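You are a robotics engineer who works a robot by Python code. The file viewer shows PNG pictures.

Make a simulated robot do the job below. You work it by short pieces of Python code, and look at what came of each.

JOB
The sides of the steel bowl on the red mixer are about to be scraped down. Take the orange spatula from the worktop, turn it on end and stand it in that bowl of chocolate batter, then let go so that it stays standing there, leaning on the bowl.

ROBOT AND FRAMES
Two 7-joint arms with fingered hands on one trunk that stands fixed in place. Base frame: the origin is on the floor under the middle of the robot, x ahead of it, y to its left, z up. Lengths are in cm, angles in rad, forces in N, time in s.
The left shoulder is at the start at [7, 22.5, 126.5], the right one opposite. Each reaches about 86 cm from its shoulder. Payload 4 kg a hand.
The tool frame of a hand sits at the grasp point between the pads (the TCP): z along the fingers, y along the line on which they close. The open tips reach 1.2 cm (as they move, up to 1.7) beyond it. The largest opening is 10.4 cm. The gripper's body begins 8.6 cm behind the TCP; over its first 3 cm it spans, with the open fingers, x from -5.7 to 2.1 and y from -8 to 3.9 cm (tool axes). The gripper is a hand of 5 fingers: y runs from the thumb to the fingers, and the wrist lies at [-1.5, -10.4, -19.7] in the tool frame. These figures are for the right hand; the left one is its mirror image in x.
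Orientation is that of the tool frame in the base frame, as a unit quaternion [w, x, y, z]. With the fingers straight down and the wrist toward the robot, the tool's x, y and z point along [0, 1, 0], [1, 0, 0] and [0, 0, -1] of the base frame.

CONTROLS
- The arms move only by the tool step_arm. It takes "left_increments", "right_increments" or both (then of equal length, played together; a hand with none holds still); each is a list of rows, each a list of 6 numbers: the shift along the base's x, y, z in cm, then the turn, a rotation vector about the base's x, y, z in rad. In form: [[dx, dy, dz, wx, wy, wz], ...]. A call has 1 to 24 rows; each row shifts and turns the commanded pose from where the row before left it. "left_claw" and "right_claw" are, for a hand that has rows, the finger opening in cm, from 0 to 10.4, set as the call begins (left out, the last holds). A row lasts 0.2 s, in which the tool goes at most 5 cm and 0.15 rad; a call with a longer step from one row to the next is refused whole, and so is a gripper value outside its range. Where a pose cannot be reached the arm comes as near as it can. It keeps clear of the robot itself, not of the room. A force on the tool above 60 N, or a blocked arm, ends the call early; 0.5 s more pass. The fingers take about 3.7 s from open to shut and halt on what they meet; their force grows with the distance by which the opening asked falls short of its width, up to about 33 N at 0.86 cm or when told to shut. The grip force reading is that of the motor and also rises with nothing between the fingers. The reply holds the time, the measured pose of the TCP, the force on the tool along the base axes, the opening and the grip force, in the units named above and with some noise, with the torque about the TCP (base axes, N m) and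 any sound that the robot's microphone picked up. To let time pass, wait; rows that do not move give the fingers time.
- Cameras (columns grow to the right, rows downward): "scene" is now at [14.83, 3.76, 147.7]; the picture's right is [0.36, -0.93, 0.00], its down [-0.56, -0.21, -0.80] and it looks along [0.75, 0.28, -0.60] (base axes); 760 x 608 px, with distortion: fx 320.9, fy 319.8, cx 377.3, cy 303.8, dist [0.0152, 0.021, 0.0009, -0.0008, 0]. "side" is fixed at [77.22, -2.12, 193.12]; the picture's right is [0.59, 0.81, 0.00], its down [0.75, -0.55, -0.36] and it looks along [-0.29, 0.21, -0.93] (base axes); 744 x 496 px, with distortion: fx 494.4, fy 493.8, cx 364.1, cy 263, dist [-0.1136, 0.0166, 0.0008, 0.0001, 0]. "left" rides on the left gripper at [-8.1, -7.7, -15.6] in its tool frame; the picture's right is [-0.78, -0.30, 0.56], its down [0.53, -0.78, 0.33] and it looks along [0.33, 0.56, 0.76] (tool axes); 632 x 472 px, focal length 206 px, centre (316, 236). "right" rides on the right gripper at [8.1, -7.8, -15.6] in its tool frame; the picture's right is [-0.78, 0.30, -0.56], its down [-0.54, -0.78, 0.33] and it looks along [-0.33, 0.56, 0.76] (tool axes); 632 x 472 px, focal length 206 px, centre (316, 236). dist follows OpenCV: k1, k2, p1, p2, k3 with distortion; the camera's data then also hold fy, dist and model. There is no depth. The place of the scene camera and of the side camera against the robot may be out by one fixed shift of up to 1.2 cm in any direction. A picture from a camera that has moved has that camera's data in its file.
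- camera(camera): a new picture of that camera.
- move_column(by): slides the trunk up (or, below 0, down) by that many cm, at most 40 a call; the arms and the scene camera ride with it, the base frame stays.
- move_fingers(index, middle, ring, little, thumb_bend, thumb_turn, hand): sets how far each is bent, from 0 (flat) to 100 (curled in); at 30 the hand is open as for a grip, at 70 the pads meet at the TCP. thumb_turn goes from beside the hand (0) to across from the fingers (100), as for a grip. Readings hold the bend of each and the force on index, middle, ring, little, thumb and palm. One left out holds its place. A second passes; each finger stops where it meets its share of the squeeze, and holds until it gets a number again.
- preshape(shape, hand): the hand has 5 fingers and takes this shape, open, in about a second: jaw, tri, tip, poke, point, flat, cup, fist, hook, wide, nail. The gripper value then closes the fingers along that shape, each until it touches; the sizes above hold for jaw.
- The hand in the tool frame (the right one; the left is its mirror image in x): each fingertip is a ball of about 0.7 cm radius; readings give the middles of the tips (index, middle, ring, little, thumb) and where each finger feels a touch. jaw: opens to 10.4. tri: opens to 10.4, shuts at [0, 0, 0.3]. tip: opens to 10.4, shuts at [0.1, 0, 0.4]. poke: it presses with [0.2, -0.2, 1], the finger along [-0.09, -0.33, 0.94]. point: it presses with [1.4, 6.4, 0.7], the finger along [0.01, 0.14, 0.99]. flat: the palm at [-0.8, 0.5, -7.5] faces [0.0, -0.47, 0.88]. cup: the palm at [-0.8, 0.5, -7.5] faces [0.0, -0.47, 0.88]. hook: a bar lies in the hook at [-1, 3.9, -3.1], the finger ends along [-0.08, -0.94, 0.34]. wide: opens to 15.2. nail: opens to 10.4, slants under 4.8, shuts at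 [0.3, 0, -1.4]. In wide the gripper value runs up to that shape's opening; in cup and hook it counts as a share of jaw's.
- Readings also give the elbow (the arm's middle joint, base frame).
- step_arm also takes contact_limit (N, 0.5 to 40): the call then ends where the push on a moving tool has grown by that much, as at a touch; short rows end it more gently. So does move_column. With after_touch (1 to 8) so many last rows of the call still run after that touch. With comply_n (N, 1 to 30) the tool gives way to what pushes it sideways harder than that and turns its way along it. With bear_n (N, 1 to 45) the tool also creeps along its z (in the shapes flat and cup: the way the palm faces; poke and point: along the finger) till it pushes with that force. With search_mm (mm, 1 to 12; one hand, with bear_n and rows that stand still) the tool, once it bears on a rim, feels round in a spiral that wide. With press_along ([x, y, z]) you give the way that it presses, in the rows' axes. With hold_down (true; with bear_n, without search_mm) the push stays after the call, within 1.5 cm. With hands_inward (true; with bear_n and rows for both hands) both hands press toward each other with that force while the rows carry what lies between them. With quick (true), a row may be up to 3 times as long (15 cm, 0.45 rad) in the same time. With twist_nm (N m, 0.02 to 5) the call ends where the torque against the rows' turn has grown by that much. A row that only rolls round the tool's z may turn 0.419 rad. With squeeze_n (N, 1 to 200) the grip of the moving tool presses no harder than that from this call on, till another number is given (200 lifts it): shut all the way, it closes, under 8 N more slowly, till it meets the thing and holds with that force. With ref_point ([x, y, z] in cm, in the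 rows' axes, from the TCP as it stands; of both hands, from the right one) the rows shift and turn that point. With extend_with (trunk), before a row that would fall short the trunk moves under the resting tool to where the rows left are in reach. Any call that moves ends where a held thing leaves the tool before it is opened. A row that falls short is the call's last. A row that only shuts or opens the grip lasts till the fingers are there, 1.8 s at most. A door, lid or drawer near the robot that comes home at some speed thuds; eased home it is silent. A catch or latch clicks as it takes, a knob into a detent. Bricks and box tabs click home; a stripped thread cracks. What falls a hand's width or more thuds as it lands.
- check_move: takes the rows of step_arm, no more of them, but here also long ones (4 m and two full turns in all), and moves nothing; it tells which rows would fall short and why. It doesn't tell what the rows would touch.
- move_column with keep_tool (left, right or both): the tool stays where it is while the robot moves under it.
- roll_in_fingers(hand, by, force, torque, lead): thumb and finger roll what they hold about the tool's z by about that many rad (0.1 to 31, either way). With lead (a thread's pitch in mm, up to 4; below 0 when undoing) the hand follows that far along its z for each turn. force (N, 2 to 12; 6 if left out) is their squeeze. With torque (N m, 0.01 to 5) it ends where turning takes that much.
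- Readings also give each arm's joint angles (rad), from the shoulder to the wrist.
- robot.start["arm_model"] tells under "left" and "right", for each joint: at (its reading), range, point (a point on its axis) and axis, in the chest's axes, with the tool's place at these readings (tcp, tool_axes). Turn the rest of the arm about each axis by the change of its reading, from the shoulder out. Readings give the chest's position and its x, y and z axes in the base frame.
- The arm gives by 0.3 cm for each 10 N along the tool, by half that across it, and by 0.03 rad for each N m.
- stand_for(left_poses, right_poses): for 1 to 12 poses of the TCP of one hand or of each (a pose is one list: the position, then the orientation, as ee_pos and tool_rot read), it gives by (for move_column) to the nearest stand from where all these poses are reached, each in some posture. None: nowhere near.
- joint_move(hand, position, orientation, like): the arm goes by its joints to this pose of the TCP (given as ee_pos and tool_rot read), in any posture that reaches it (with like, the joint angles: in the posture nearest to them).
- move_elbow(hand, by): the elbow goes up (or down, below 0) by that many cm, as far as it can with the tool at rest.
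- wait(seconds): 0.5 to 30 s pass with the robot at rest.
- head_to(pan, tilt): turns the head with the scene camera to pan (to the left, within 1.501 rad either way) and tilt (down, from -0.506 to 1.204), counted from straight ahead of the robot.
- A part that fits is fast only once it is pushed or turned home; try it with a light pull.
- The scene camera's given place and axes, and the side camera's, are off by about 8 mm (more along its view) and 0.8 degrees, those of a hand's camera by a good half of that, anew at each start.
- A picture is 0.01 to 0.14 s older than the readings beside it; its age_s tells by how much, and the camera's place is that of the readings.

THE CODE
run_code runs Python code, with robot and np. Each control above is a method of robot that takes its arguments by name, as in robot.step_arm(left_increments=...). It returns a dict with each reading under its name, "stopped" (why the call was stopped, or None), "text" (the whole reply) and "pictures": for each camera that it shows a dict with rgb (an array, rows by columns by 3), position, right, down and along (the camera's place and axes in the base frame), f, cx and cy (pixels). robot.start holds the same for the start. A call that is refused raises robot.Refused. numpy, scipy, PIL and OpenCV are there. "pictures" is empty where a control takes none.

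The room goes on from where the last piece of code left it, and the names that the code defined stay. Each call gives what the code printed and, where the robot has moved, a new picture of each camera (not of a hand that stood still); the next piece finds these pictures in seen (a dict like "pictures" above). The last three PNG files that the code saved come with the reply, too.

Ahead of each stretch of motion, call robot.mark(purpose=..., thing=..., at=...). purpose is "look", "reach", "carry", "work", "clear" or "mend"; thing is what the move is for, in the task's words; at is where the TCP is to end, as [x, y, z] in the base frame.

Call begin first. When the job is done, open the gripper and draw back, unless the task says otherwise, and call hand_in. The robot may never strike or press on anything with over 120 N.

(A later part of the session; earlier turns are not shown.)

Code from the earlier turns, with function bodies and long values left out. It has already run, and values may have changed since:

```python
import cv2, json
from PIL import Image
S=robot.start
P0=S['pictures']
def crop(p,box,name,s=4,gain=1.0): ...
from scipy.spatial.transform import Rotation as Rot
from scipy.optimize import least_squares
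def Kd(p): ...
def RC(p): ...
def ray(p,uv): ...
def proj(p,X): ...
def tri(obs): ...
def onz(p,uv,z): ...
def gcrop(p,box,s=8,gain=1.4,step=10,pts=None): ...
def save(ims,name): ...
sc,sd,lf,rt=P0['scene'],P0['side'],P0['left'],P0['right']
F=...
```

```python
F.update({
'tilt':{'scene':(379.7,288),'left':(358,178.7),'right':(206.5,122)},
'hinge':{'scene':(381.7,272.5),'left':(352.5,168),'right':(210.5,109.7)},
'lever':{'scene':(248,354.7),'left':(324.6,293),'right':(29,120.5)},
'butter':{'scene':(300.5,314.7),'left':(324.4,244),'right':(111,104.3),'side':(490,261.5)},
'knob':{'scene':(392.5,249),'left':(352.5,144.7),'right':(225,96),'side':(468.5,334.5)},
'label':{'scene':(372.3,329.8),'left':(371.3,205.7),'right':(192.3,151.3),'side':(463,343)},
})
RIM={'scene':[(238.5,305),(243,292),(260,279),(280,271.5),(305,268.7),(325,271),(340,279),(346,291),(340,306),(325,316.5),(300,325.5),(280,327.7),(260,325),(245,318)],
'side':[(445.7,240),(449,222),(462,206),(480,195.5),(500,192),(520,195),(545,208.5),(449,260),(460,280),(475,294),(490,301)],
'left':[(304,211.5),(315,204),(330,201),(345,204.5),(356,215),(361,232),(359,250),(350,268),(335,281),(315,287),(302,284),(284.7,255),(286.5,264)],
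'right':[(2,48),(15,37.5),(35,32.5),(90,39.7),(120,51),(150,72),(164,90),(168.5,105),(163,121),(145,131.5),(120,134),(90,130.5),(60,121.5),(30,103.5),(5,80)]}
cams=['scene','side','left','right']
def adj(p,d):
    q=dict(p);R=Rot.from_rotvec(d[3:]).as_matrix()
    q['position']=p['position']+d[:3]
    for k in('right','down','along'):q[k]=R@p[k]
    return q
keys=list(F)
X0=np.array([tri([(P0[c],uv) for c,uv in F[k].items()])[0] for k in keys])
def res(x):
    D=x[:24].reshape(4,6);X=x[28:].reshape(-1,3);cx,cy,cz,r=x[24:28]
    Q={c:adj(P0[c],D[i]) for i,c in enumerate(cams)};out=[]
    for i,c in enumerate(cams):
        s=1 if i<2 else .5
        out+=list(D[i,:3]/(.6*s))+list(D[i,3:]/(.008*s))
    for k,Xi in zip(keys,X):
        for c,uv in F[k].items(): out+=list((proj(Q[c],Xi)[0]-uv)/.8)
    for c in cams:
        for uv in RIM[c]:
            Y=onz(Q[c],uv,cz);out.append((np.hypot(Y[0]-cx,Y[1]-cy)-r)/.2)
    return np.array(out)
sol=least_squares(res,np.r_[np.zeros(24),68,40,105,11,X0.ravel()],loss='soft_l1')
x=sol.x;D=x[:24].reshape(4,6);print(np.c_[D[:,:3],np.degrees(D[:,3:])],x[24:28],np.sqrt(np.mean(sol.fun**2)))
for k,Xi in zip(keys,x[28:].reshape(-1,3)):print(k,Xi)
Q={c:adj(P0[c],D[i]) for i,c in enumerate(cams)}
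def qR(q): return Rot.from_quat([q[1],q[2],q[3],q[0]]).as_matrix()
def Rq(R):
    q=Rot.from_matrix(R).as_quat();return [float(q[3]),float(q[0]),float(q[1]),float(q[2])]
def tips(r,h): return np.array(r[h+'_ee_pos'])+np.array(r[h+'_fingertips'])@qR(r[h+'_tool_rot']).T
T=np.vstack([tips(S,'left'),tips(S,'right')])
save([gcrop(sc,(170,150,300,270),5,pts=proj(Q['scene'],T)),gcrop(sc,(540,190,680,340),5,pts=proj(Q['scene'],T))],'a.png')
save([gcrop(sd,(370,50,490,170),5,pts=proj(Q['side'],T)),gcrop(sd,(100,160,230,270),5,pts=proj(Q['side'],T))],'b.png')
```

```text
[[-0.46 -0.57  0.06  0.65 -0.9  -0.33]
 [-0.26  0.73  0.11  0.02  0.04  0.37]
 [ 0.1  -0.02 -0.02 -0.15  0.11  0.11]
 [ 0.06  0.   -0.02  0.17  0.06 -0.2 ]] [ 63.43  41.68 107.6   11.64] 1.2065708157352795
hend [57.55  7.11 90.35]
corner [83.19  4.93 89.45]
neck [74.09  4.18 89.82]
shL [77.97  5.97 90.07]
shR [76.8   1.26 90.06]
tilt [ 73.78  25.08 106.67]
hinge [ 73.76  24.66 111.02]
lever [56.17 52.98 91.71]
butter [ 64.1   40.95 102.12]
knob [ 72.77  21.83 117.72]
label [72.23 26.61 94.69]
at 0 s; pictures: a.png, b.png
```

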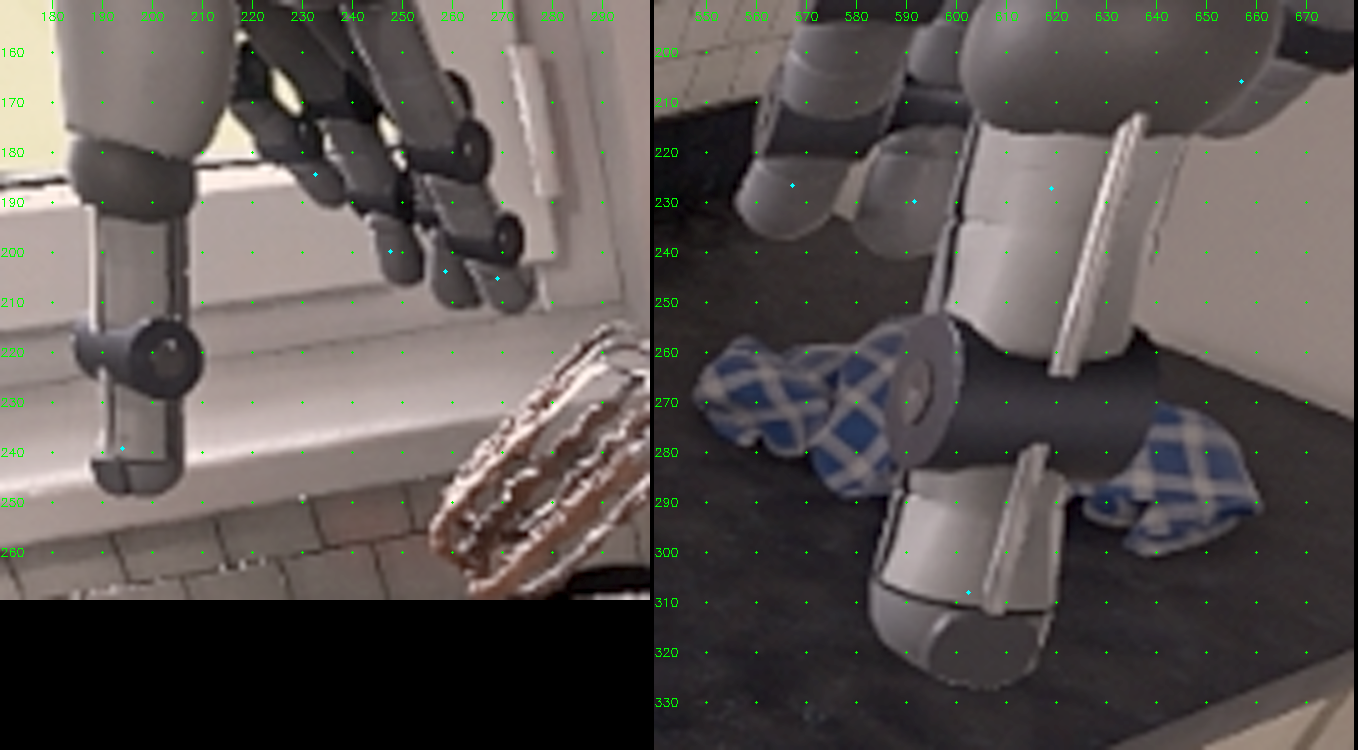

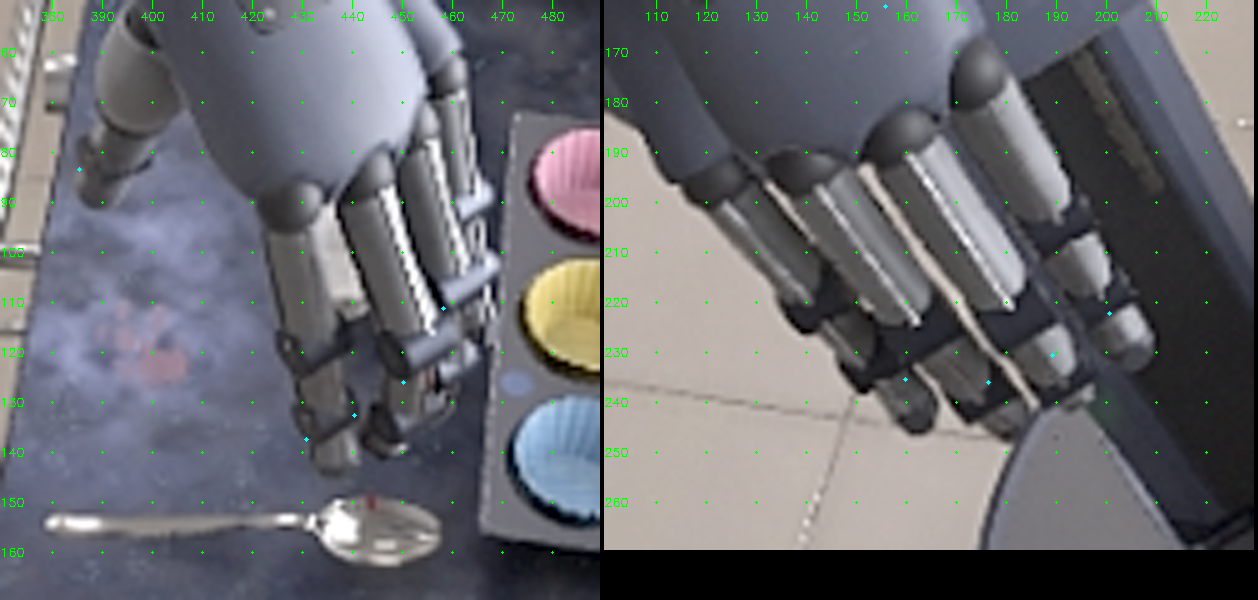

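```python
KN=[('scene',T[0],(270.5,206.5)),('scene',T[1],(260.5,206)),('scene',T[2],(249.5,201)),('scene',T[3],(234,185.5)),('scene',T[5],(566,228)),('scene',T[6],(590,231.5)),
('side',T[0],(436,140)),('side',T[5],(204.5,227.5)),('side',T[8],(161.5,241)),('side',T[4],(390,86))]
def res2(x):
    D=x[:24].reshape(4,6);Q={c:adj(P0[c],D[i]) for i,c in enumerate(cams)}
    return np.r_[res(x),np.concatenate([(proj(Q[c],X)[0]-uv)/2. for c,X,uv in KN])]
sol=least_squares(res2,x,loss='soft_l1')
x=sol.x;D=x[:24].reshape(4,6);print(np.c_[D[:,:3],np.degrees(D[:,3:])],x[24:28],np.sqrt(np.mean(sol.fun**2)))
Q={c:adj(P0[c],D[i]) for i,c in enumerate(cams)}
for k,Xi in zip(keys,x[28:].reshape(-1,3)):print(k,Xi,[(c,proj(Q[c],Xi)[0]-uv) for c,uv in F[k].items()])
G={'beat_near_tip':{'scene':(265,267),'side':(519,204),'left':(293,250)},
'beat_top_tip':{'scene':(257,254),'side':(534,196),'left':(280,248)},
'beat_near_top':{'scene':(302,230),'side':(517,227)},
'socket':{'scene':(315,214),'left':(284,183)},
'nose':{'scene':(322,177),'side':(558,250),'left':(265,147)},
'hnd':{'scene':(356,152),'side':(561,270),'left':(262,98)},
}
for k,o in G.items(): print(k,tri([(Q[c],uv) for c,uv in o.items()]))
# batter edge
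BE={'scene':[(270,318),(285,310),(305,305.5),(325,305.5)],'side':[(455,230),(470,221),(490,219),(510,222.5)],'left':[(308,257),(312,240),(325,225),(345,218.5),(312,276)],'right':[(42,97),(60,85),(90,83),(120,90),(150,108)]}
def rb(v): return [np.hypot(*(onz(Q[c],uv,v[0])[:2]-x[24:26]))-v[1] for c in BE for uv in BE[c]]
s2=least_squares(rb,[100,10]);print(s2.x,s2.fun)
# counter edge
for c,uv in [('side',(308,490)),('side',(340,310)),('side',(365,170)),('left',(480,205)),('left',(503,110)),('left',(460,300))]:
    print(c,onz(Q[c],uv,89.5))
print('sugar',tri([(Q['scene'],(261.5,409)),(Q['side'],(413.7,206)),(Q['left'],(387.5,319))]))
for uv in [(338.7,349),(348.5,346),(349.5,371),(358.6,367),(361,392),(368,388.5),(371.5,411),(377.5,408),(374.5,440),(397,429),(398,461.5),(342,343.3)]:print(uv,onz(Q['side'],uv,90.2))
```

```text
[[-0.65 -0.52  0.26  0.64 -0.92 -0.38]
 [-1.36  0.77 -0.12  0.01 -0.11  0.39]
 [-0.15 -0.18  0.1  -0.22  0.17  0.09]
 [-0.12 -0.01  0.07  0.18  0.11 -0.16]] [ 62.68  41.18 108.32  11.48] 1.1526219310887535
hend [56.93  7.06 91.19] [('scene', array([-0.37,  0.09])), ('side', array([0.12, 0.15])), ('left', array([ 0.5 , -0.19])), ('right', array([-0.07, -0.24]))]
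corner [82.3   4.9  90.29] [('scene', array([0.16, 0.2 ])), ('side', array([ 0.37, -0.3 ])), ('left', array([-0.14, -0.01])), ('right', array([1.01, 0.27]))]
neck [73.29  4.16 90.66] [('scene', array([-0.07,  0.15])), ('side', array([-0.01,  0.02])), ('left', array([-0.06, -0.51])), ('right', array([-0.38,  0.08]))]
shL [77.12  5.94 90.91] [('scene', array([ 0.33, -0.52])), ('side', array([0.02, 0.07])), ('left', array([0.17, 0.85])), ('right', array([-0.12,  0.03]))]
shR [75.97  1.27 90.89] [('scene', array([0.03, 0.09])), ('side', array([-0.15,  0.03])), ('left', array([-0.19, -0.23])), ('right', array([-0.33, -0.03]))]
tilt [ 72.94  24.82 107.36] [('scene', array([-0.08, -0.01])), ('left', array([-0.07, -0.13])), ('right', array([-0.03,  0.14]))]
hinge [ 72.93  24.41 111.65] [('scene', array([-0.37, -0.14])), ('left', array([-0.06, -0.02])), ('right', array([0.23, 0.27]))]
lever [55.53 52.33 92.64] [('scene', array([-0.25, -0.12])), ('left', array([0.13, 0.64])), ('right', array([ 0.36, -0.17]))]
butter [ 63.36  40.46 102.92] [('scene', array([ 1.38, -2.12])), ('left', array([6.11, 0.06])), ('right', array([-0.74,  2.75])), ('side', array([ 8.44, -0.39]))]
knob [ 71.91  21.61 118.29] [('scene', array([-0.05,  0.2 ])), ('left', array([-0.18, -0.59])), ('right', array([0.27, 1.09])), ('side', array([ 0.58, -0.57]))]
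label [71.42 26.34 95.52] [('scene', array([-0.4 , -0.43])), ('left', array([-0.09,  0.45])), ('right', array([0.13, 0.06])), ('side', array([-0.34,  0.33]))]
beat_near_tip (array([ 59.26,  44.37, 116.3 ]), [0.11, 0.08, 0.12])
beat_top_tip (array([ 60.11,  46.24, 118.46]), [0.06, 0.14, 0.18])
beat_near_top (array([ 63.62,  37.17, 123.52]), [0.05, 0.05])
socket (array([ 67.24,  36.27, 125.5 ]), [0.1, 0.1])
nose (array([ 70.78,  35.09, 131.55]), [0.65, 0.2, 0.54])
hnd (array([ 73.62,  29.94, 136.22]), [0.33, 0.64, 0.35])
[97.4  11.18] [-0.76 -0.6  -0.37  0.38 -0.2  -0.1  -0.26  0.04  0.01  0.35  0.22 -0.11
 -0.05 -0.26  0.3   0.57  0.64  0.2 ]
side [ 76.06 -14.81  89.5 ]
side [49.86 11.17 89.5 ]
side [24.65 36.09 89.5 ]
left [57.4   4.25 89.5 ]
left [ 77.86 -16.18  89.5 ]
left [39.74 21.12 89.5 ]
sugar (array([41.59, 36.9 , 96.46]), [0.15, 0.14, 0.24])
(338.7, 349) [56.81  6.02 90.2 ]
(348.5, 346) [57.49  8.05 90.2 ]
(349.5, 371) [61.88  5.2  90.2 ]
(358.6, 367) [62.3  7.2 90.2]
(361, 392) [66.74  4.63 90.2 ]
(368, 388.5) [67.   6.2 90.2]
(371.5, 411) [71.05  4.13 90.2 ]
(377.5, 408) [71.28  5.46 90.2 ]
(374.5, 440) [75.96  1.28 90.2 ]
(397, 429) [76.89  6.17 90.2 ]
(398, 461.5) [81.97  2.6  90.2 ]
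(342, 343.3) [56.22  7.28 90.2 ]
at 0 s; pictures: none, as the robot has not moved
```

```python
F.pop('butter');keys=list(F)
X0=np.array([tri([(Q[c],uv) for c,uv in F[k].items()])[0] for k in keys])
sol=least_squares(res2,np.r_[x[:28],X0.ravel()],loss='soft_l1')
x=sol.x;D=x[:24].reshape(4,6);print(np.c_[D[:,:3],np.degrees(D[:,3:])],x[24:28],np.sqrt(np.mean(sol.fun**2)))
Q={c:adj(P0[c],D[i]) for i,c in enumerate(cams)}
for k,Xi in zip(keys,x[28:].reshape(-1,3)):print(k,Xi)
BC=x[24:27].copy();BR=x[27]
def circ(r,z,n=60):
    t=np.linspace(0,2*np.pi,n,endpoint=False);return np.c_[BC[0]+r*np.cos(t),BC[1]+r*np.sin(t),np.full(n,z)]
C=np.vstack([circ(BR,BC[2]),circ(10.3,99),circ(7.5,95)])
save([gcrop(sc,(225,250,400,385),5,gain=1.8,pts=proj(Q['scene'],C)),gcrop(rt,(0,20,200,180),4,gain=1.8,pts=proj(Q['right'],C))],'a.png')
save([gcrop(sd,(425,180,570,330),5,gain=1.8,pts=proj(Q['side'],C)),gcrop(lf,(270,190,390,305),6,gain=1.8,pts=proj(Q['left'],C))],'b.png')
e=onz(Q['side'],(342,343.3),90.8);nk=onz(Q['side'],(374.5,409.5),90.8);tp=onz(Q['side'],(399.5,461),90.4)
s=(nk-e);s/=np.linalg.norm(s);print(e,nk,tp,s,np.linalg.norm(tp-e))
Z=np.array([0,0,1.])
Rg=np.c_[-s,np.cross(-Z,-s),-Z];pg=e+3.3*s;pg[2]=91.5
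def Rplace(az,lean):
    d=np.array([np.cos(np.radians(az)),np.sin(np.radians(az)),0]);t=np.radians(lean)
    u=-np.sin(t)*d+np.cos(t)*Z;z=np.cos(t)*d+np.sin(t)*Z
    return np.c_[u,np.cross(z,u),z],d
def rows_of(poses,p0,R0):
    out=[]
    for p,R in poses:
        out.append([float(v) for v in np.r_[p-p0,Rot.from_matrix(R@R0.T).as_rotvec()]]);p0,R0=p,R
    return out
p0=np.array(S['right_ee_pos']);R0=qR(S['right_tool_rot'])
for az in (55,70,85):
    Rp,d=Rplace(az,22);tip=np.r_[BC[:2],95]-5.3*d;pf=tip+22.5*Rp[:,0];ph=np.r_[BC[:2],111.5]-8*d+22.5*Rp[:,0]
    print(az,pf,ph)
    print(robot.check_move(right_increments=rows_of([(pg+[0,0,9],Rg),(pg,Rg),(pg+[0,0,12],Rg),(ph-10*d,Rp),(ph,Rp),(pf,Rp)],p0,R0))['text'])
```

```text
[[-0.66 -0.54  0.27  0.64 -0.92 -0.36]
 [-1.36  0.87 -0.17 -0.05 -0.11  0.45]
 [-0.16 -0.17  0.13 -0.19  0.16  0.07]
 [-0.11 -0.01  0.06  0.2   0.11 -0.19]] [ 62.69  41.19 108.31  11.49] 0.5099577590067792
hend [56.93  7.06 91.18]
corner [82.28  4.91 90.3 ]
neck [73.29  4.16 90.66]
shL [77.11  5.94 90.91]
shR [75.96  1.28 90.89]
tilt [ 72.99  24.84 107.33]
hinge [ 72.97  24.43 111.62]
lever [55.62 52.46 92.49]
knob [ 71.9   21.61 118.31]
label [71.4  26.33 95.55]
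[56.34  7.2  90.8 ] [71.18  4.75 90.8 ] [82.05  2.89 90.4 ] [ 0.99 -0.16  0.  ] 26.072879143407842
55 [ 54.82  29.95 115.86] [ 53.27  27.73 132.36]
right hand would fall short: row 1, 2, 3, 4, 5, 6 (row 1: joint 7 at its end (1 is at the shoulder); short by 9.9 cm and 0.314 rad; the last pose is in reach with the trunk moved by -15.0 cm; with extend_with the robot looks for a place from which the rows are in reach)
right fingertips at the last pose, as now bent (base frame): [[59.5, 26.6, 116.6], [60.0, 27.2, 115.1], [60.2, 27.4, 113.3], [59.3, 26.5, 111.2], [50.0, 33.5, 116.0]]
70 [ 58.    28.29 115.86] [ 57.07  25.75 132.36]
right hand would fall short: row 1, 2, 3, 4, 5, 6 (row 1: joint 7 at its end (1 is at the shoulder); short by 9.9 cm and 0.314 rad; the last pose is in reach with the trunk moved by -5.0 cm; with extend_with the robot looks for a place from which the rows are in reach)
right fingertips at the last pose, as now bent (base frame): [[63.4, 26.3, 116.6], [63.7, 27.0, 115.1], [63.8, 27.2, 113.3], [63.2, 26.2, 111.2], [52.4, 30.5, 116.0]]
85 [ 61.5   27.51 115.86] [ 61.26  24.83 132.36]
right hand would fall short: row 1, 2, 3, 4 (row 1: joint 7 at its end (1 is at the shoulder); short by 9.9 cm and 0.314 rad; another posture of the arm reaches the last pose; with extend_with the robot looks for a place from which the rows are in reach)
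right fingertips at the last pose, as now bent (base frame): [[67.2, 27.0, 116.6], [67.4, 27.8, 115.1], [67.4, 28.0, 113.3], [67.1, 26.9, 111.2], [55.6, 28.2, 116.0]]
at 0 s; pictures: scene, side, a.png, b.png
```

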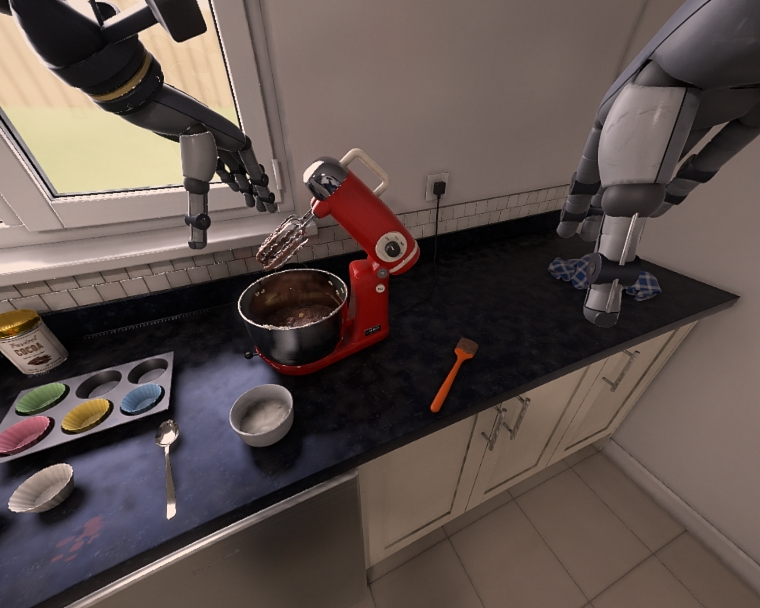

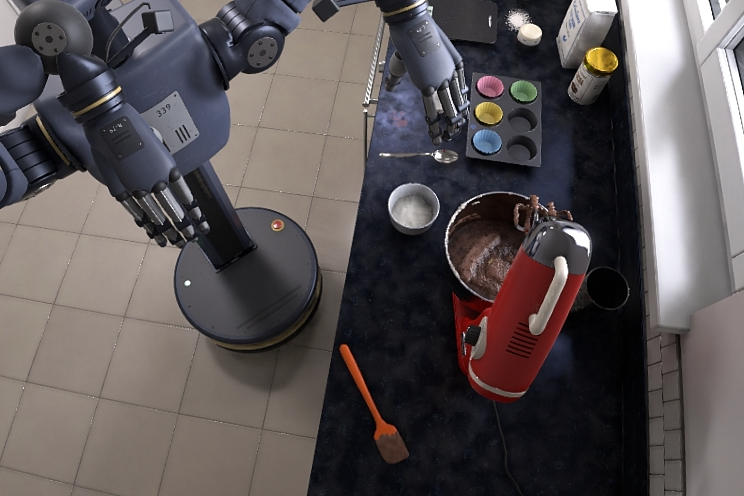

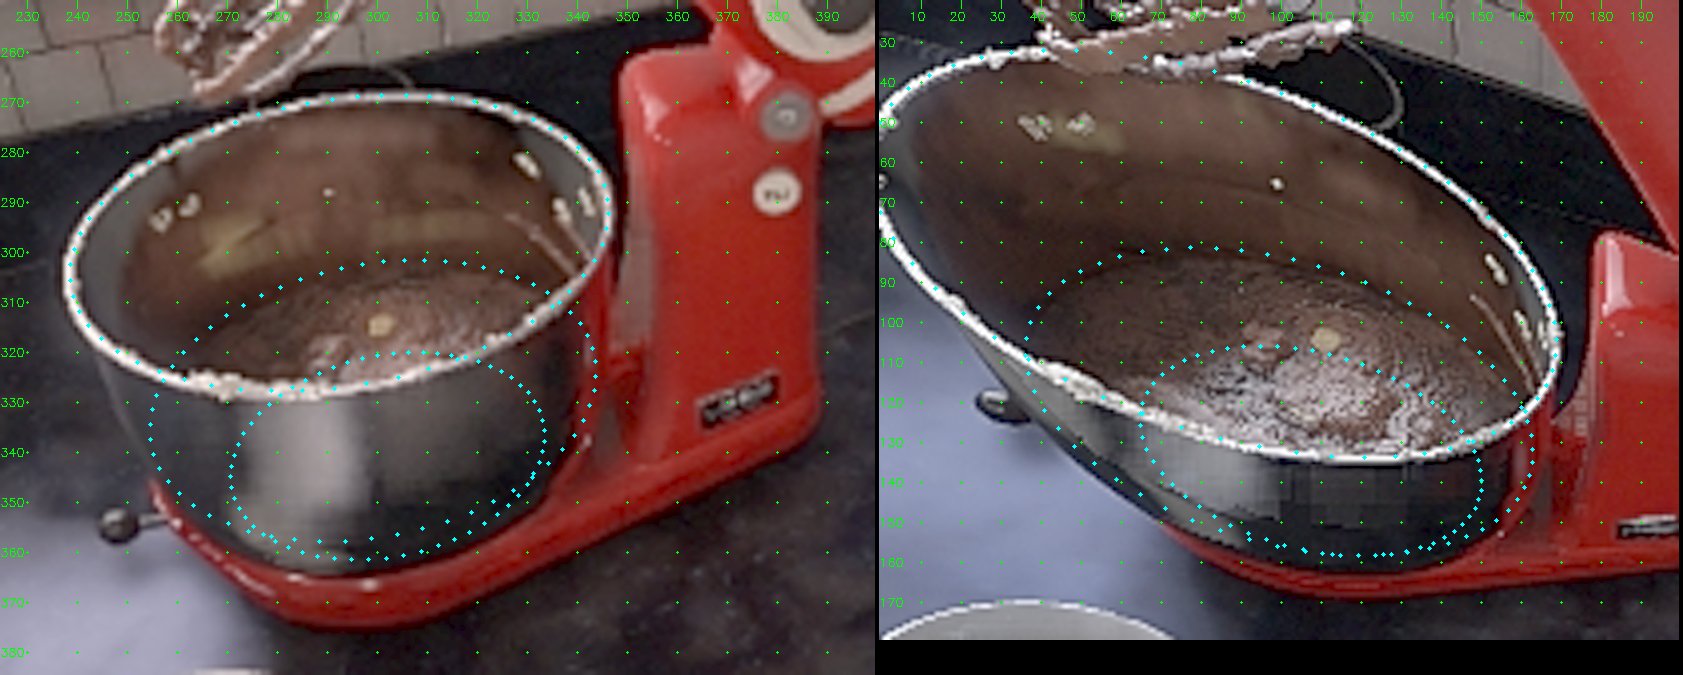

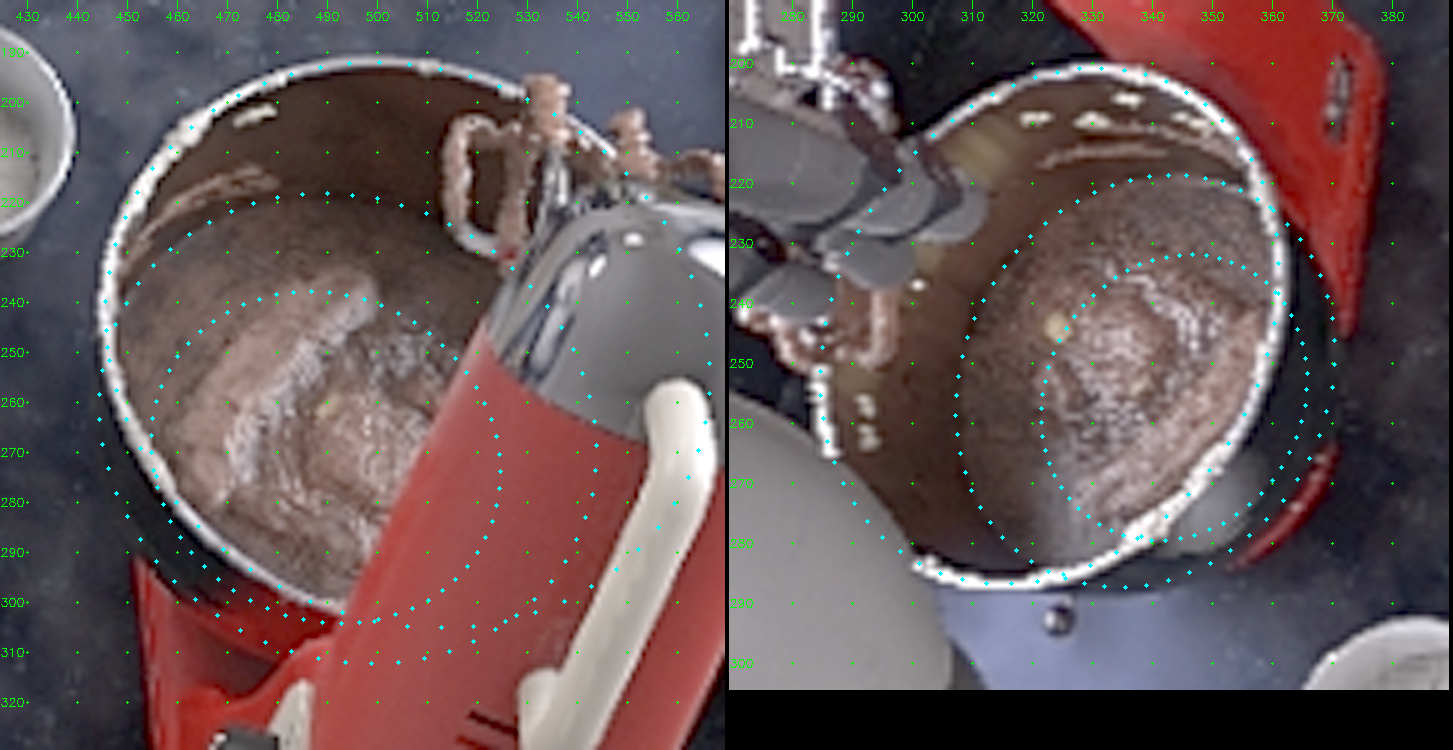

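```python
AM=S['arm_model'];CH=np.array(S['chest position'])
def fk(h,q,dz=0):
    m=AM[h];R=np.eye(3);t=np.zeros(3);pts=[]
    for i in range(7):
        a=np.array(m['axis'][i]);a=a/np.linalg.norm(a);p=np.array(m['point'][i])
        pts.append(R@p+t)
        Ri=Rot.from_rotvec(a*(q[i]-m['at'][i])).as_matrix()
        t=t+R@(p-Ri@p);R=R@Ri
    o=CH+[0,0,dz]
    return R@np.array(m['tcp'])+t+o,R@np.array(m['tool_axes']).T,np.array(pts)+o
def ik(h,p,R,q0,dz=0,w=.05):
    rg=np.array(AM[h]['range'])
    def f(q):
        pp,RR,_=fk(h,q,dz);return np.r_[pp-p,20*Rot.from_matrix(RR@R.T).as_rotvec(),w*(q-q0)]
    s=least_squares(f,np.clip(q0,rg[:,0]+.02,rg[:,1]-.02),bounds=(rg[:,0],rg[:,1]),max_nfev=60)
    return s.x,np.linalg.norm(s.fun[:6])
rng=np.random.default_rng(0);rg=np.array(AM['right']['range'])
Rp,d=Rplace(70,22);tip=np.r_[BC[:2],94.5]-5.3*d;pf=tip+22.5*Rp[:,0];ph=np.r_[BC[:2],111.5]-8*d+22.5*Rp[:,0]
for nm,(p,R) in {'g':(pg,Rg),'h':(ph,Rp),'f':(pf,Rp)}.items():
    print(nm)
    for i in range(10):
        q0=np.r_[1.2,rng.uniform(0,1),rng.uniform(-1.5,.5),1.2,rng.uniform(-2.5,2.5),rng.uniform(-1,1),rng.uniform(-2.5,2.5)]
        q,er=ik('right',p,R,q0)
        if er<.3: print(q,'elbow',fk('right',q)[2][3],'wrist',fk('right',q)[2][5])
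print(robot.stand_for(right_poses=[list(map(float,p))+Rq(R) for p,R in [(pg,Rg),(ph,Rp),(pf,Rp)]])['text'])
```

```text
g
[ 1.19  0.17 -1.38  1.04 -1.56  0.95  2.45] elbow [ 37.75 -25.94 114.62] wrist [ 59.37  -3.89 111.22]
[ 1.46  0.15 -1.91  1.04 -1.01  0.69  2.34] elbow [ 39.72 -25.38 122.05] wrist [ 59.37  -3.89 111.22]
[ 1.24  0.17 -1.48  1.04  1.67 -0.9  -0.7 ] elbow [ 38.21 -26.14 115.93] wrist [ 59.37  -3.89 111.22]
[ 0.79 -0.17 -0.37  1.04  0.68 -1.46 -0.95] elbow [ 31.44 -16.02 105.06] wrist [ 59.37  -3.89 111.22]
[ 1.32  0.17 -1.64  1.04  1.83 -0.82 -0.72] elbow [ 38.88 -26.18 118.21] wrist [ 59.37  -3.89 111.22]
[ 1.08  0.13 -1.16  1.04 -1.76  1.07  2.43] elbow [ 36.54 -24.95 111.66] wrist [ 59.37  -3.89 111.22]
[ 1.29  0.17 -1.57  1.04  1.76 -0.85 -0.71] elbow [ 38.61 -26.21 117.25] wrist [ 59.37  -3.89 111.22]
[ 0.99  0.08 -0.95  1.04  1.21 -1.18 -0.74] elbow [ 35.3  -23.44 109.27] wrist [ 59.37  -3.89 111.22]
[ 1.07  0.13 -1.13  1.04  1.36 -1.09 -0.71] elbow [ 36.37 -24.78 111.31] wrist [ 59.37  -3.89 111.22]
h
[ 0.77 -0.36 -0.81  1.53  2.5   0.62 -0.53] elbow [ 29.14  -9.54 105.5 ] wrist [ 41.19  12.67 123.58]
[ 1.49 -0.06 -1.58  1.53 -0.43 -1.08 -2.73] elbow [ 39.79 -18.37 123.86] wrist [ 41.19  12.67 123.58]
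[ 0.92 -0.24 -0.98  1.53  2.5   0.74 -0.28] elbow [ 32.92 -12.98 108.14] wrist [ 41.19  12.67 123.58]
[ 1.45 -0.06 -1.54  1.53 -0.45 -1.06 -2.77] elbow [ 39.67 -18.35 122.69] wrist [ 41.2   12.67 123.58]
[ 0.96 -0.22 -1.02  1.53  2.5   0.77 -0.22] elbow [ 33.77 -13.74 109.01] wrist [ 41.19  12.68 123.58]
[ 1.48 -0.06 -1.57  1.53 -0.43 -1.07 -2.74] elbow [ 39.77 -18.37 123.58] wrist [ 41.2   12.67 123.58]
[ 0.98 -0.2  -1.04  1.53  2.51  0.78 -0.19] elbow [ 34.2  -14.12 109.49] wrist [ 41.19  12.67 123.58]
[ 0.72 -0.4  -0.76  1.53 -0.63 -0.58  2.52] elbow [ 27.81  -8.29 104.96] wrist [ 41.2   12.67 123.58]
[ 1.55 -0.07 -1.64  1.53  2.75  1.1   0.48] elbow [ 39.88 -18.29 125.75] wrist [ 41.19  12.67 123.58]
f
[ 0.74 -0.24 -1.15  1.2   1.84  0.63  0.41] elbow [ 29.07 -12.84 103.73] wrist [ 42.12  15.21 106.58]
[ 0.59 -0.32 -0.93  1.2   1.63  0.46  0.35] elbow [ 25.24 -10.39 101.61] wrist [ 42.12  15.21 106.58]
[ 0.5  -0.4  -0.79  1.2  -1.68 -0.34 -2.78] elbow [ 22.68  -8.37 100.95] wrist [ 42.12  15.21 106.58]
[ 0.67 -0.28 -1.04  1.2   1.74  0.55  0.37] elbow [ 27.17 -11.72 102.51] wrist [ 42.12  15.21 106.58]
[ 0.63 -0.3  -0.99  1.2  -1.45 -0.5  -2.78] elbow [ 26.22 -11.09 102.02] wrist [ 42.12  15.21 106.58]
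[ 0.57 -0.34 -0.9   1.2   1.6   0.43  0.35] elbow [ 24.63  -9.94 101.4 ] wrist [ 42.12  15.21 106.58]
[ 0.5  -0.4  -0.79  1.2   1.45  0.33  0.36] elbow [ 22.55  -8.26 100.94] wrist [ 42.12  15.21 106.58]
[ 0.53 -0.38 -0.83  1.2   1.52  0.37  0.35] elbow [ 23.4   -8.97 101.08] wrist [ 42.12  15.21 106.58]
[ 0.92 -0.18 -1.4   1.2   2.04  0.82  0.52] elbow [ 32.9  -14.45 107.43] wrist [ 42.12  15.21 106.58]
by: -10.0
at 0 s; pictures: scene, side
```

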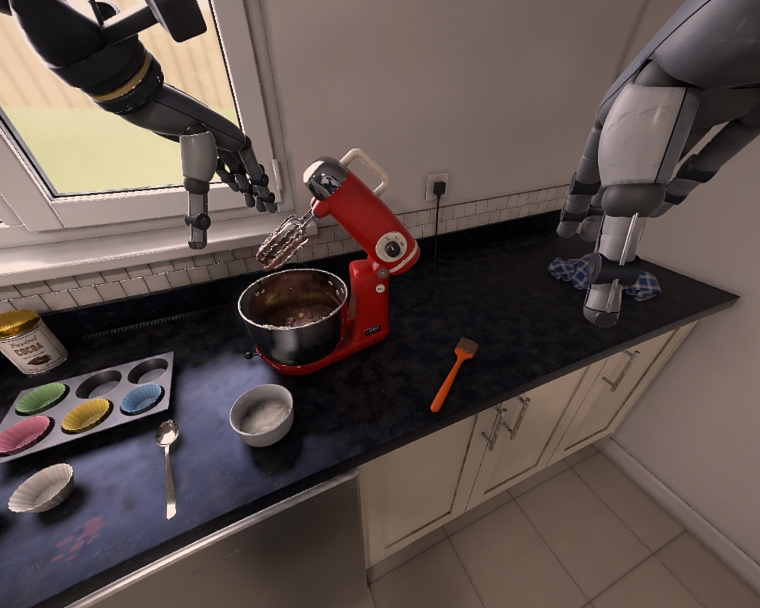

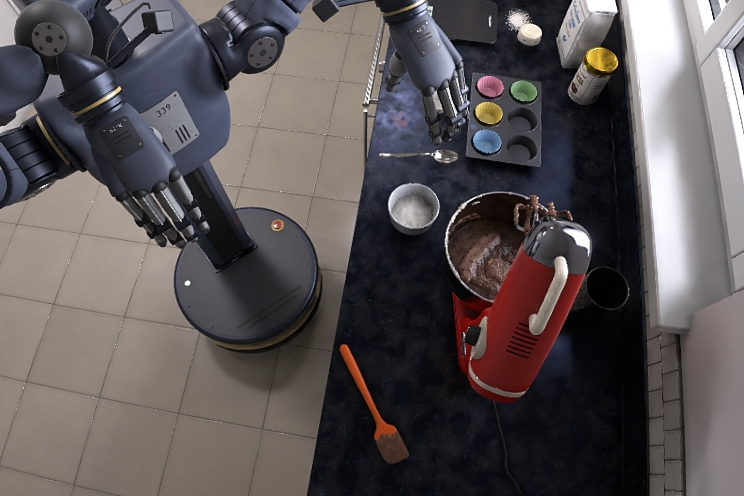

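```python
RgL=np.c_[s,np.cross(-Z,s),-Z]
def RplaceL(az,lean):
    R,d=Rplace(az,lean);return R@np.diag([-1,-1,1.]),d
qL=np.array(S['left_joint angles']);pL=np.array(S['left_ee_pos']);RL=qR(S['left_tool_rot'])
q=qL.copy()
for t in np.linspace(0,1,6):
    R=Rot.from_rotvec(t*Rot.from_matrix(RgL@RL.T).as_rotvec()).as_matrix()@RL
    q,er=ik('left',pL+(pg+[0,0,8]-pL)*t,R,q);print(q,round(er,2),fk('left',q)[2][[3,5]].ravel())
qg,er=ik('left',pg,RgL,q);print('g',qg,fk('left',qg)[2][[3,5]].ravel())
print(robot.check_move(left_increments=rows_of([(pg+[0,0,8],RgL),(pg,RgL)],pL,RL))['text'])
for az in(-20,0,20):
    Rp,d=RplaceL(az,22);tip=np.r_[BC[:2],94.5]-5.3*d;pf=tip-22.5*Rp[:,0];ph=np.r_[BC[:2],111.5]-8*d-22.5*Rp[:,0]
    for nm,(p,R) in {'h':(ph,Rp),'f':(pf,Rp)}.items():
        print(az,nm,p)
        for q2 in(.2,.7,1.2):
          for w in([1.5,1,0],[-1,-1,2]):
            q,er=ik('left',p,R,np.r_[0,q2,-.5,2,w])
            if er<.3: print('  ',q,'elbow',fk('left',q)[2][3],'wrist',fk('left',q)[2][5])
    print(robot.stand_for(left_poses=[list(map(float,p))+Rq(R) for p,R in [(pg,RgL),(ph,Rp),(pf,Rp)]])['text'])
```

```text
[ 0.05  2.11  0.57  1.98  1.94 -1.32  0.67] 0.0 [  7.93  50.38 144.3   32.09  33.27 153.7 ]
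[-0.2   2.09  0.62  2.04  1.95 -1.04  0.42] 0.0 [ 12.2   50.56 143.28  36.64  31.72 146.8 ]
[-0.54  2.16  0.73  1.99  2.03 -0.81  0.07] 0.0 [ 18.37  49.22 142.42  42.3   29.57 139.9 ]
[-0.92  2.28  0.91  1.82  2.17 -0.73 -0.38] 0.0 [ 25.91  46.54 139.26  48.79  26.49 133.01]
[-1.15  2.52  0.91  1.54  2.51 -0.74 -0.98] 0.0 [ 32.93  40.49 136.65  55.76  22.24 126.12]
[-1.15  2.57  0.77  1.61  2.77 -0.57 -1.51] 7.45 [ 33.65  39.35 136.73  54.2   21.72 121.5 ]
g [-1.15  2.57  0.64  1.71  2.86 -0.38 -1.66] [ 33.62  39.52 136.53  51.25  22.84 117.14]
left hand would fall short: row 1, 2 (row 1: joint 1, 2 at its end (1 is at the shoulder); short by 8.1 cm and 0.314 rad; another posture of the arm reaches the last pose; with extend_with the robot looks for a place from which the rows are in reach)
left fingertips at the last pose, as now bent (base frame): [[58.1, 1.1, 91.2], [59.7, 0.7, 91.1], [61.4, 0.3, 91.5], [62.9, 0.4, 93.4], [60.6, 12.5, 91.3]]
-20 h [ 47.25  46.81 132.36]
   [-0.62  1.03  0.8   2.34  2.86  0.66  0.03] elbow [ -0.87  51.64 112.92] wrist [ 27.02  43.06 123.58]
   [-0.15  0.69  0.67  2.34  0.2  -0.64  2.36] elbow [  4.88  44.49 101.84] wrist [ 27.02  43.06 123.58]
   [-0.62  1.03  0.8   2.34  2.86  0.66  0.03] elbow [ -0.87  51.64 112.92] wrist [ 27.02  43.06 123.58]
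   [-0.21  0.74  0.67  2.34  0.13 -0.63  2.49] elbow [  3.73  45.8  103.21] wrist [ 27.02  43.06 123.58]
   [-0.62  1.03  0.8   2.34  2.86  0.66  0.03] elbow [ -0.87  51.64 112.92] wrist [ 27.02  43.06 123.58]
   [-0.26  0.79  0.68  2.34  0.06 -0.62  2.59] elbow [  2.8   46.88 104.5 ] wrist [ 27.02  43.06 123.58]
-20 f [ 49.79  45.89 115.36]
   [-0.11  1.57 -0.61  2.08  2.12  1.3   1.03] elbow [  8.59  55.55 125.17] wrist [ 29.56  42.14 106.58]
   [-0.25  0.35  0.47  2.08 -0.4  -0.14  2.63] elbow [ 1.19 34.73 96.3 ] wrist [ 29.56  42.14 106.58]
   [-0.46  0.82  0.26  2.08  1.96  0.58  0.6 ] elbow [ -1.11  47.02 105.81] wrist [ 29.56  42.14 106.58]
   [-0.25  0.36  0.47  2.08 -0.43 -0.14  2.67] elbow [ 1.13 34.87 96.37] wrist [ 29.56  42.14 106.58]
   [-0.53  1.    0.19  2.08  1.96  0.76  0.72] elbow [ -0.09  50.56 110.45] wrist [ 29.56  42.14 106.58]
   [-0.26  0.36  0.47  2.08 -0.47 -0.14  2.71] elbow [ 1.07 35.03 96.45] wrist [ 29.56  42.14 106.58]
by: -10.0
0 h [ 46.26  41.19 132.36]
0 f [ 48.96  41.19 115.36]
   [-0.23  0.49  0.03  2.21  1.96  0.91  0.03] elbow [ 2.4  38.13 97.69] wrist [ 31.23  30.75 106.58]
   [-0.2   0.2   0.19  2.21 -1.19 -0.62  3.  ] elbow [ 2.68 29.35 94.41] wrist [ 31.23  30.75 106.58]
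   [-0.22  0.7  -0.1   2.21  2.    1.11  0.13] elbow [  3.46  43.57 101.21] wrist [ 31.23  30.75 106.58]
   [-0.2   0.2   0.19  2.21 -1.19 -0.62  3.  ] elbow [ 2.68 29.35 94.41] wrist [ 31.23  30.75 106.58]
   [-0.17  0.89 -0.25  2.21  2.06  1.3   0.23] elbow [  5.41  47.98 105.41] wrist [ 31.23  30.75 106.58]
   [-0.2   0.2   0.19  2.21 -1.19 -0.62  3.  ] elbow [ 2.68 29.35 94.41] wrist [ 31.23  30.75 106.58]
by: -10.0
20 h [ 47.25  35.57 132.36]
   [ 0.37  0.16 -0.19  2.39  1.89  1.32 -0.85] elbow [20.64 27.39 96.7 ] wrist [ 34.17  19.69 123.58]
   [ 0.35  0.07 -0.15  2.39 -1.27 -1.22  2.26] elbow [20.27 24.47 96.2 ] wrist [ 34.16  19.7  123.58]
   [ 0.41  0.34 -0.3   2.39  1.95  1.5  -0.78] elbow [21.44 33.06 98.59] wrist [ 34.17  19.69 123.58]
   [ 0.39  0.26 -0.25  2.39 -1.22 -1.42  2.33] elbow [21.04 30.43 97.55] wrist [ 34.16  19.7  123.58]
   [ 0.47  0.49 -0.39  2.39  2.    1.66 -0.72] elbow [ 22.15  37.34 101.02] wrist [ 34.17  19.69 123.58]
   [ 0.44  0.42 -0.34  2.39 -1.17 -1.58  2.39] elbow [21.79 35.31 99.75] wrist [ 34.16  19.7  123.58]
20 f [ 49.79  36.5  115.36]
   [ 0.01  0.17 -0.18  2.09  1.6   1.19 -0.17] elbow [ 9.25 27.67 93.87] wrist [ 36.7   20.62 106.58]
   [ 0.02  0.25 -0.24  2.09 -1.49 -1.29  2.97] elbow [ 9.82 30.38 94.46] wrist [ 36.7   20.62 106.58]
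   [ 0.05  0.34 -0.3   2.09  1.7   1.38 -0.16] elbow [10.53 32.94 95.27] wrist [ 36.7   20.62 106.58]
   [ 0.06  0.38 -0.33  2.09 -1.43 -1.42  2.99] elbow [10.88 34.04 95.7 ] wrist [ 36.7   20.62 106.58]
   [ 0.11  0.48 -0.42  2.09  1.77  1.54 -0.13] elbow [12.06 37.02 97.16] wrist [ 36.7   20.62 106.58]
   [ 0.09  0.44 -0.39  2.09 -1.39 -1.49  3.  ] elbow [11.6  35.95 96.58] wrist [ 36.7   20.62 106.58]
by: -10.0
at 0 s; pictures: scene, side
```

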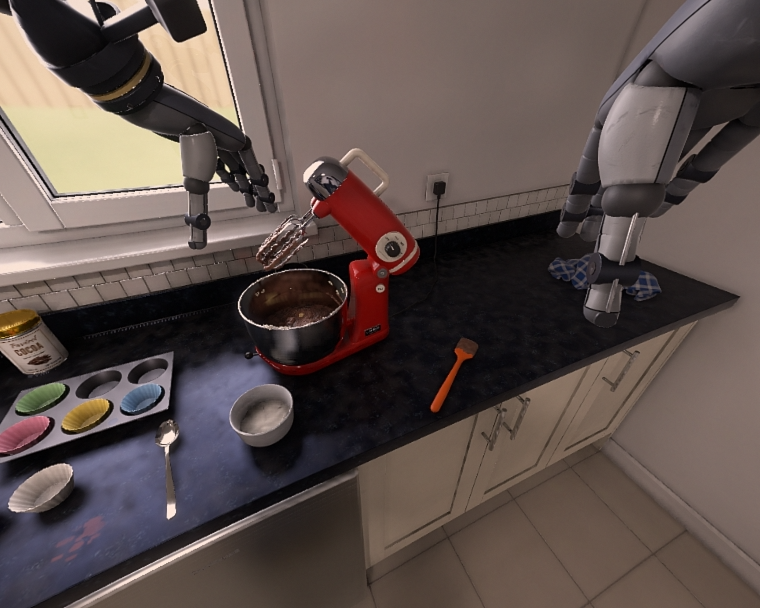

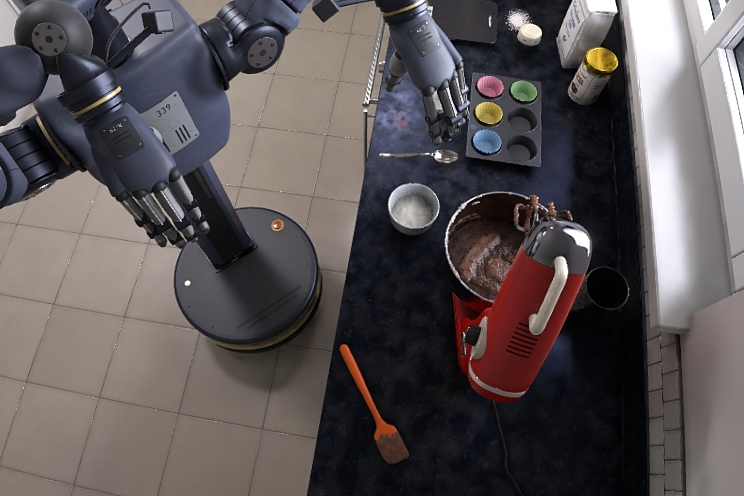

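```python
qR0=np.array(S['right_joint angles'])
ppre=pg+[0,0,9]
qpre,er=ik('right',ppre,Rg,np.array([1.5,.2,-1.65,1.1,1.8,-.9,-.7]));print(qpre,er)
for t in np.linspace(0,1,11):
    p,R,pts=fk('right',qR0+(qpre-qR0)*t);print(round(t,1),p,'off',round(np.linalg.norm(np.cross(p-p0,(ppre-p0)/np.linalg.norm(ppre-p0))),1),'cam',p+R@[8.1,-7.8,-15.6],'wr',pts[5])
print('left')
qpl,er=ik('left',ppre,RgL,np.array([1.3,.3,-1.3,1.1,1.8,-.9,-.5]));print(qpl,er)
for t in np.linspace(0,1,11):
    p,R,pts=fk('left',qL+(qpl-qL)*t);print(round(t,1),p,'off',round(np.linalg.norm(np.cross(p-pL,(ppre-pL)/np.linalg.norm(ppre-pL))),1),'el',pts[3],'wr',pts[5])
print('g',robot.stand_for(right_poses=[list(map(float,pg))+Rq(Rg)])['text'])
print('pre',robot.stand_for(right_poses=[list(map(float,ppre))+Rq(Rg)])['text'])
for az in (60,70,80,90):
    Rp,d=Rplace(az,22);tip=np.r_[BC[:2],94.5]-5.3*d;pf=tip+22.5*Rp[:,0];ph=np.r_[BC[:2],111.5]-8*d+22.5*Rp[:,0]
    print(az,[robot.stand_for(right_poses=[list(map(float,p))+Rq(Rp)])['text'] for p in(ph,pf)])
```

```text
[ 1.48  0.22 -1.62  1.15  1.87 -0.91 -0.6 ] 2.337385118499102e-05
0.0 [ 37.28  -2.97 137.81] off 0.1 cam [ 29.49   5.15 153.41] wr [ 26.84  -4.45 157.54]
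0.1 [ 33.34   4.32 135.77] off 8.4 cam [ 32.61   6.53 154.86] wr [ 31.42  -4.07 156.42]
0.2 [ 30.58  10.87 138.59] off 15.4 cam [ 37.92   6.77 155.89] wr [ 35.95  -3.76 154.64]
0.3 [ 32.04  15.75 144.44] off 20.2 cam [ 44.87   5.89 154.83] wr [ 40.33  -3.52 152.2 ]
0.4 [ 38.86  18.28 149.81] off 24.1 cam [ 51.95   4.22 150.7 ] wr [ 44.46  -3.36 149.12]
0.5 [ 49.68  18.31 151.12] off 28.1 cam [ 57.32   2.29 143.71] wr [ 48.25  -3.28 145.44]
0.6 [ 61.18  16.3  146.31] off 30.6 cam [ 59.68   0.65 135.24] wr [ 51.61  -3.26 141.22]
0.7 [ 69.53  13.19 135.77] off 29.2 cam [ 58.9   -0.31 127.15] wr [ 54.46  -3.32 136.51]
0.8 [ 72.    10.08 122.18] off 22.6 cam [ 55.99  -0.51 121.04] wr [ 56.74  -3.44 131.38]
0.9 [ 68.09   7.8  109.32] off 12.0 cam [ 52.61  -0.16 117.51] wr [ 58.39  -3.63 125.92]
1.0 [ 59.59   6.67 100.5 ] off 0.0 cam [ 50.33   0.29 116.1 ] wr [ 59.37  -3.89 120.22]
left
[ 1.32  0.42 -1.31  1.12  1.88 -1.31 -1.13] 0.00015704511535197076
0.0 [ 42.67  31.78 133.99] off 0.1 el [  7.98  50.34 144.35] wr [ 32.2   33.29 153.71]
0.1 [ 43.39  37.87 132.12] off 6.3 el [  6.76  53.06 139.2 ] wr [ 32.9   41.65 151.52]
0.2 [ 44.38  42.09 128.27] off 12.0 el [  6.91  54.81 133.69] wr [ 34.18  48.45 147.14]
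0.3 [ 46.03  43.83 123.12] off 16.4 el [  8.47  55.53 128.27] wr [ 36.56  52.87 141.26]
0.4 [ 48.39  42.87 117.52] off 19.0 el [ 11.33  55.19 123.39] wr [ 40.2   54.43 134.83]
0.5 [ 51.19  39.33 112.27] off 19.4 el [ 15.25  53.8  119.43] wr [ 44.85  52.98 128.82]
0.6 [ 53.98  33.73 107.92] off 17.5 el [ 19.88  51.43 116.7 ] wr [ 49.95  48.75 124.01]
0.7 [ 56.31  26.83 104.68] off 13.9 el [ 24.81  48.16 115.37] wr [ 54.82  42.26 120.81]
0.8 [ 57.93  19.5  102.5 ] off 9.3 el [ 29.61  44.11 115.47] wr [ 58.81  34.24 119.3 ]
0.9 [ 58.91  12.57 101.15] off 4.4 el [ 33.85  39.44 116.9 ] wr [ 61.5   25.48 119.24]
1.0 [ 59.59   6.67 100.5 ] off 0.0 el [ 37.18  34.32 119.45] wr [ 62.77  16.73 120.23]
g by: -10.0
pre by: 0.0
60 ['by: 0.0', 'by: -20.0']
70 ['by: 0.0', 'by: -20.0']
80 ['by: 0.0', 'by: -20.0']
90 ['by: 0.0', 'by: -20.0']
at 0 s; pictures: scene, side
```

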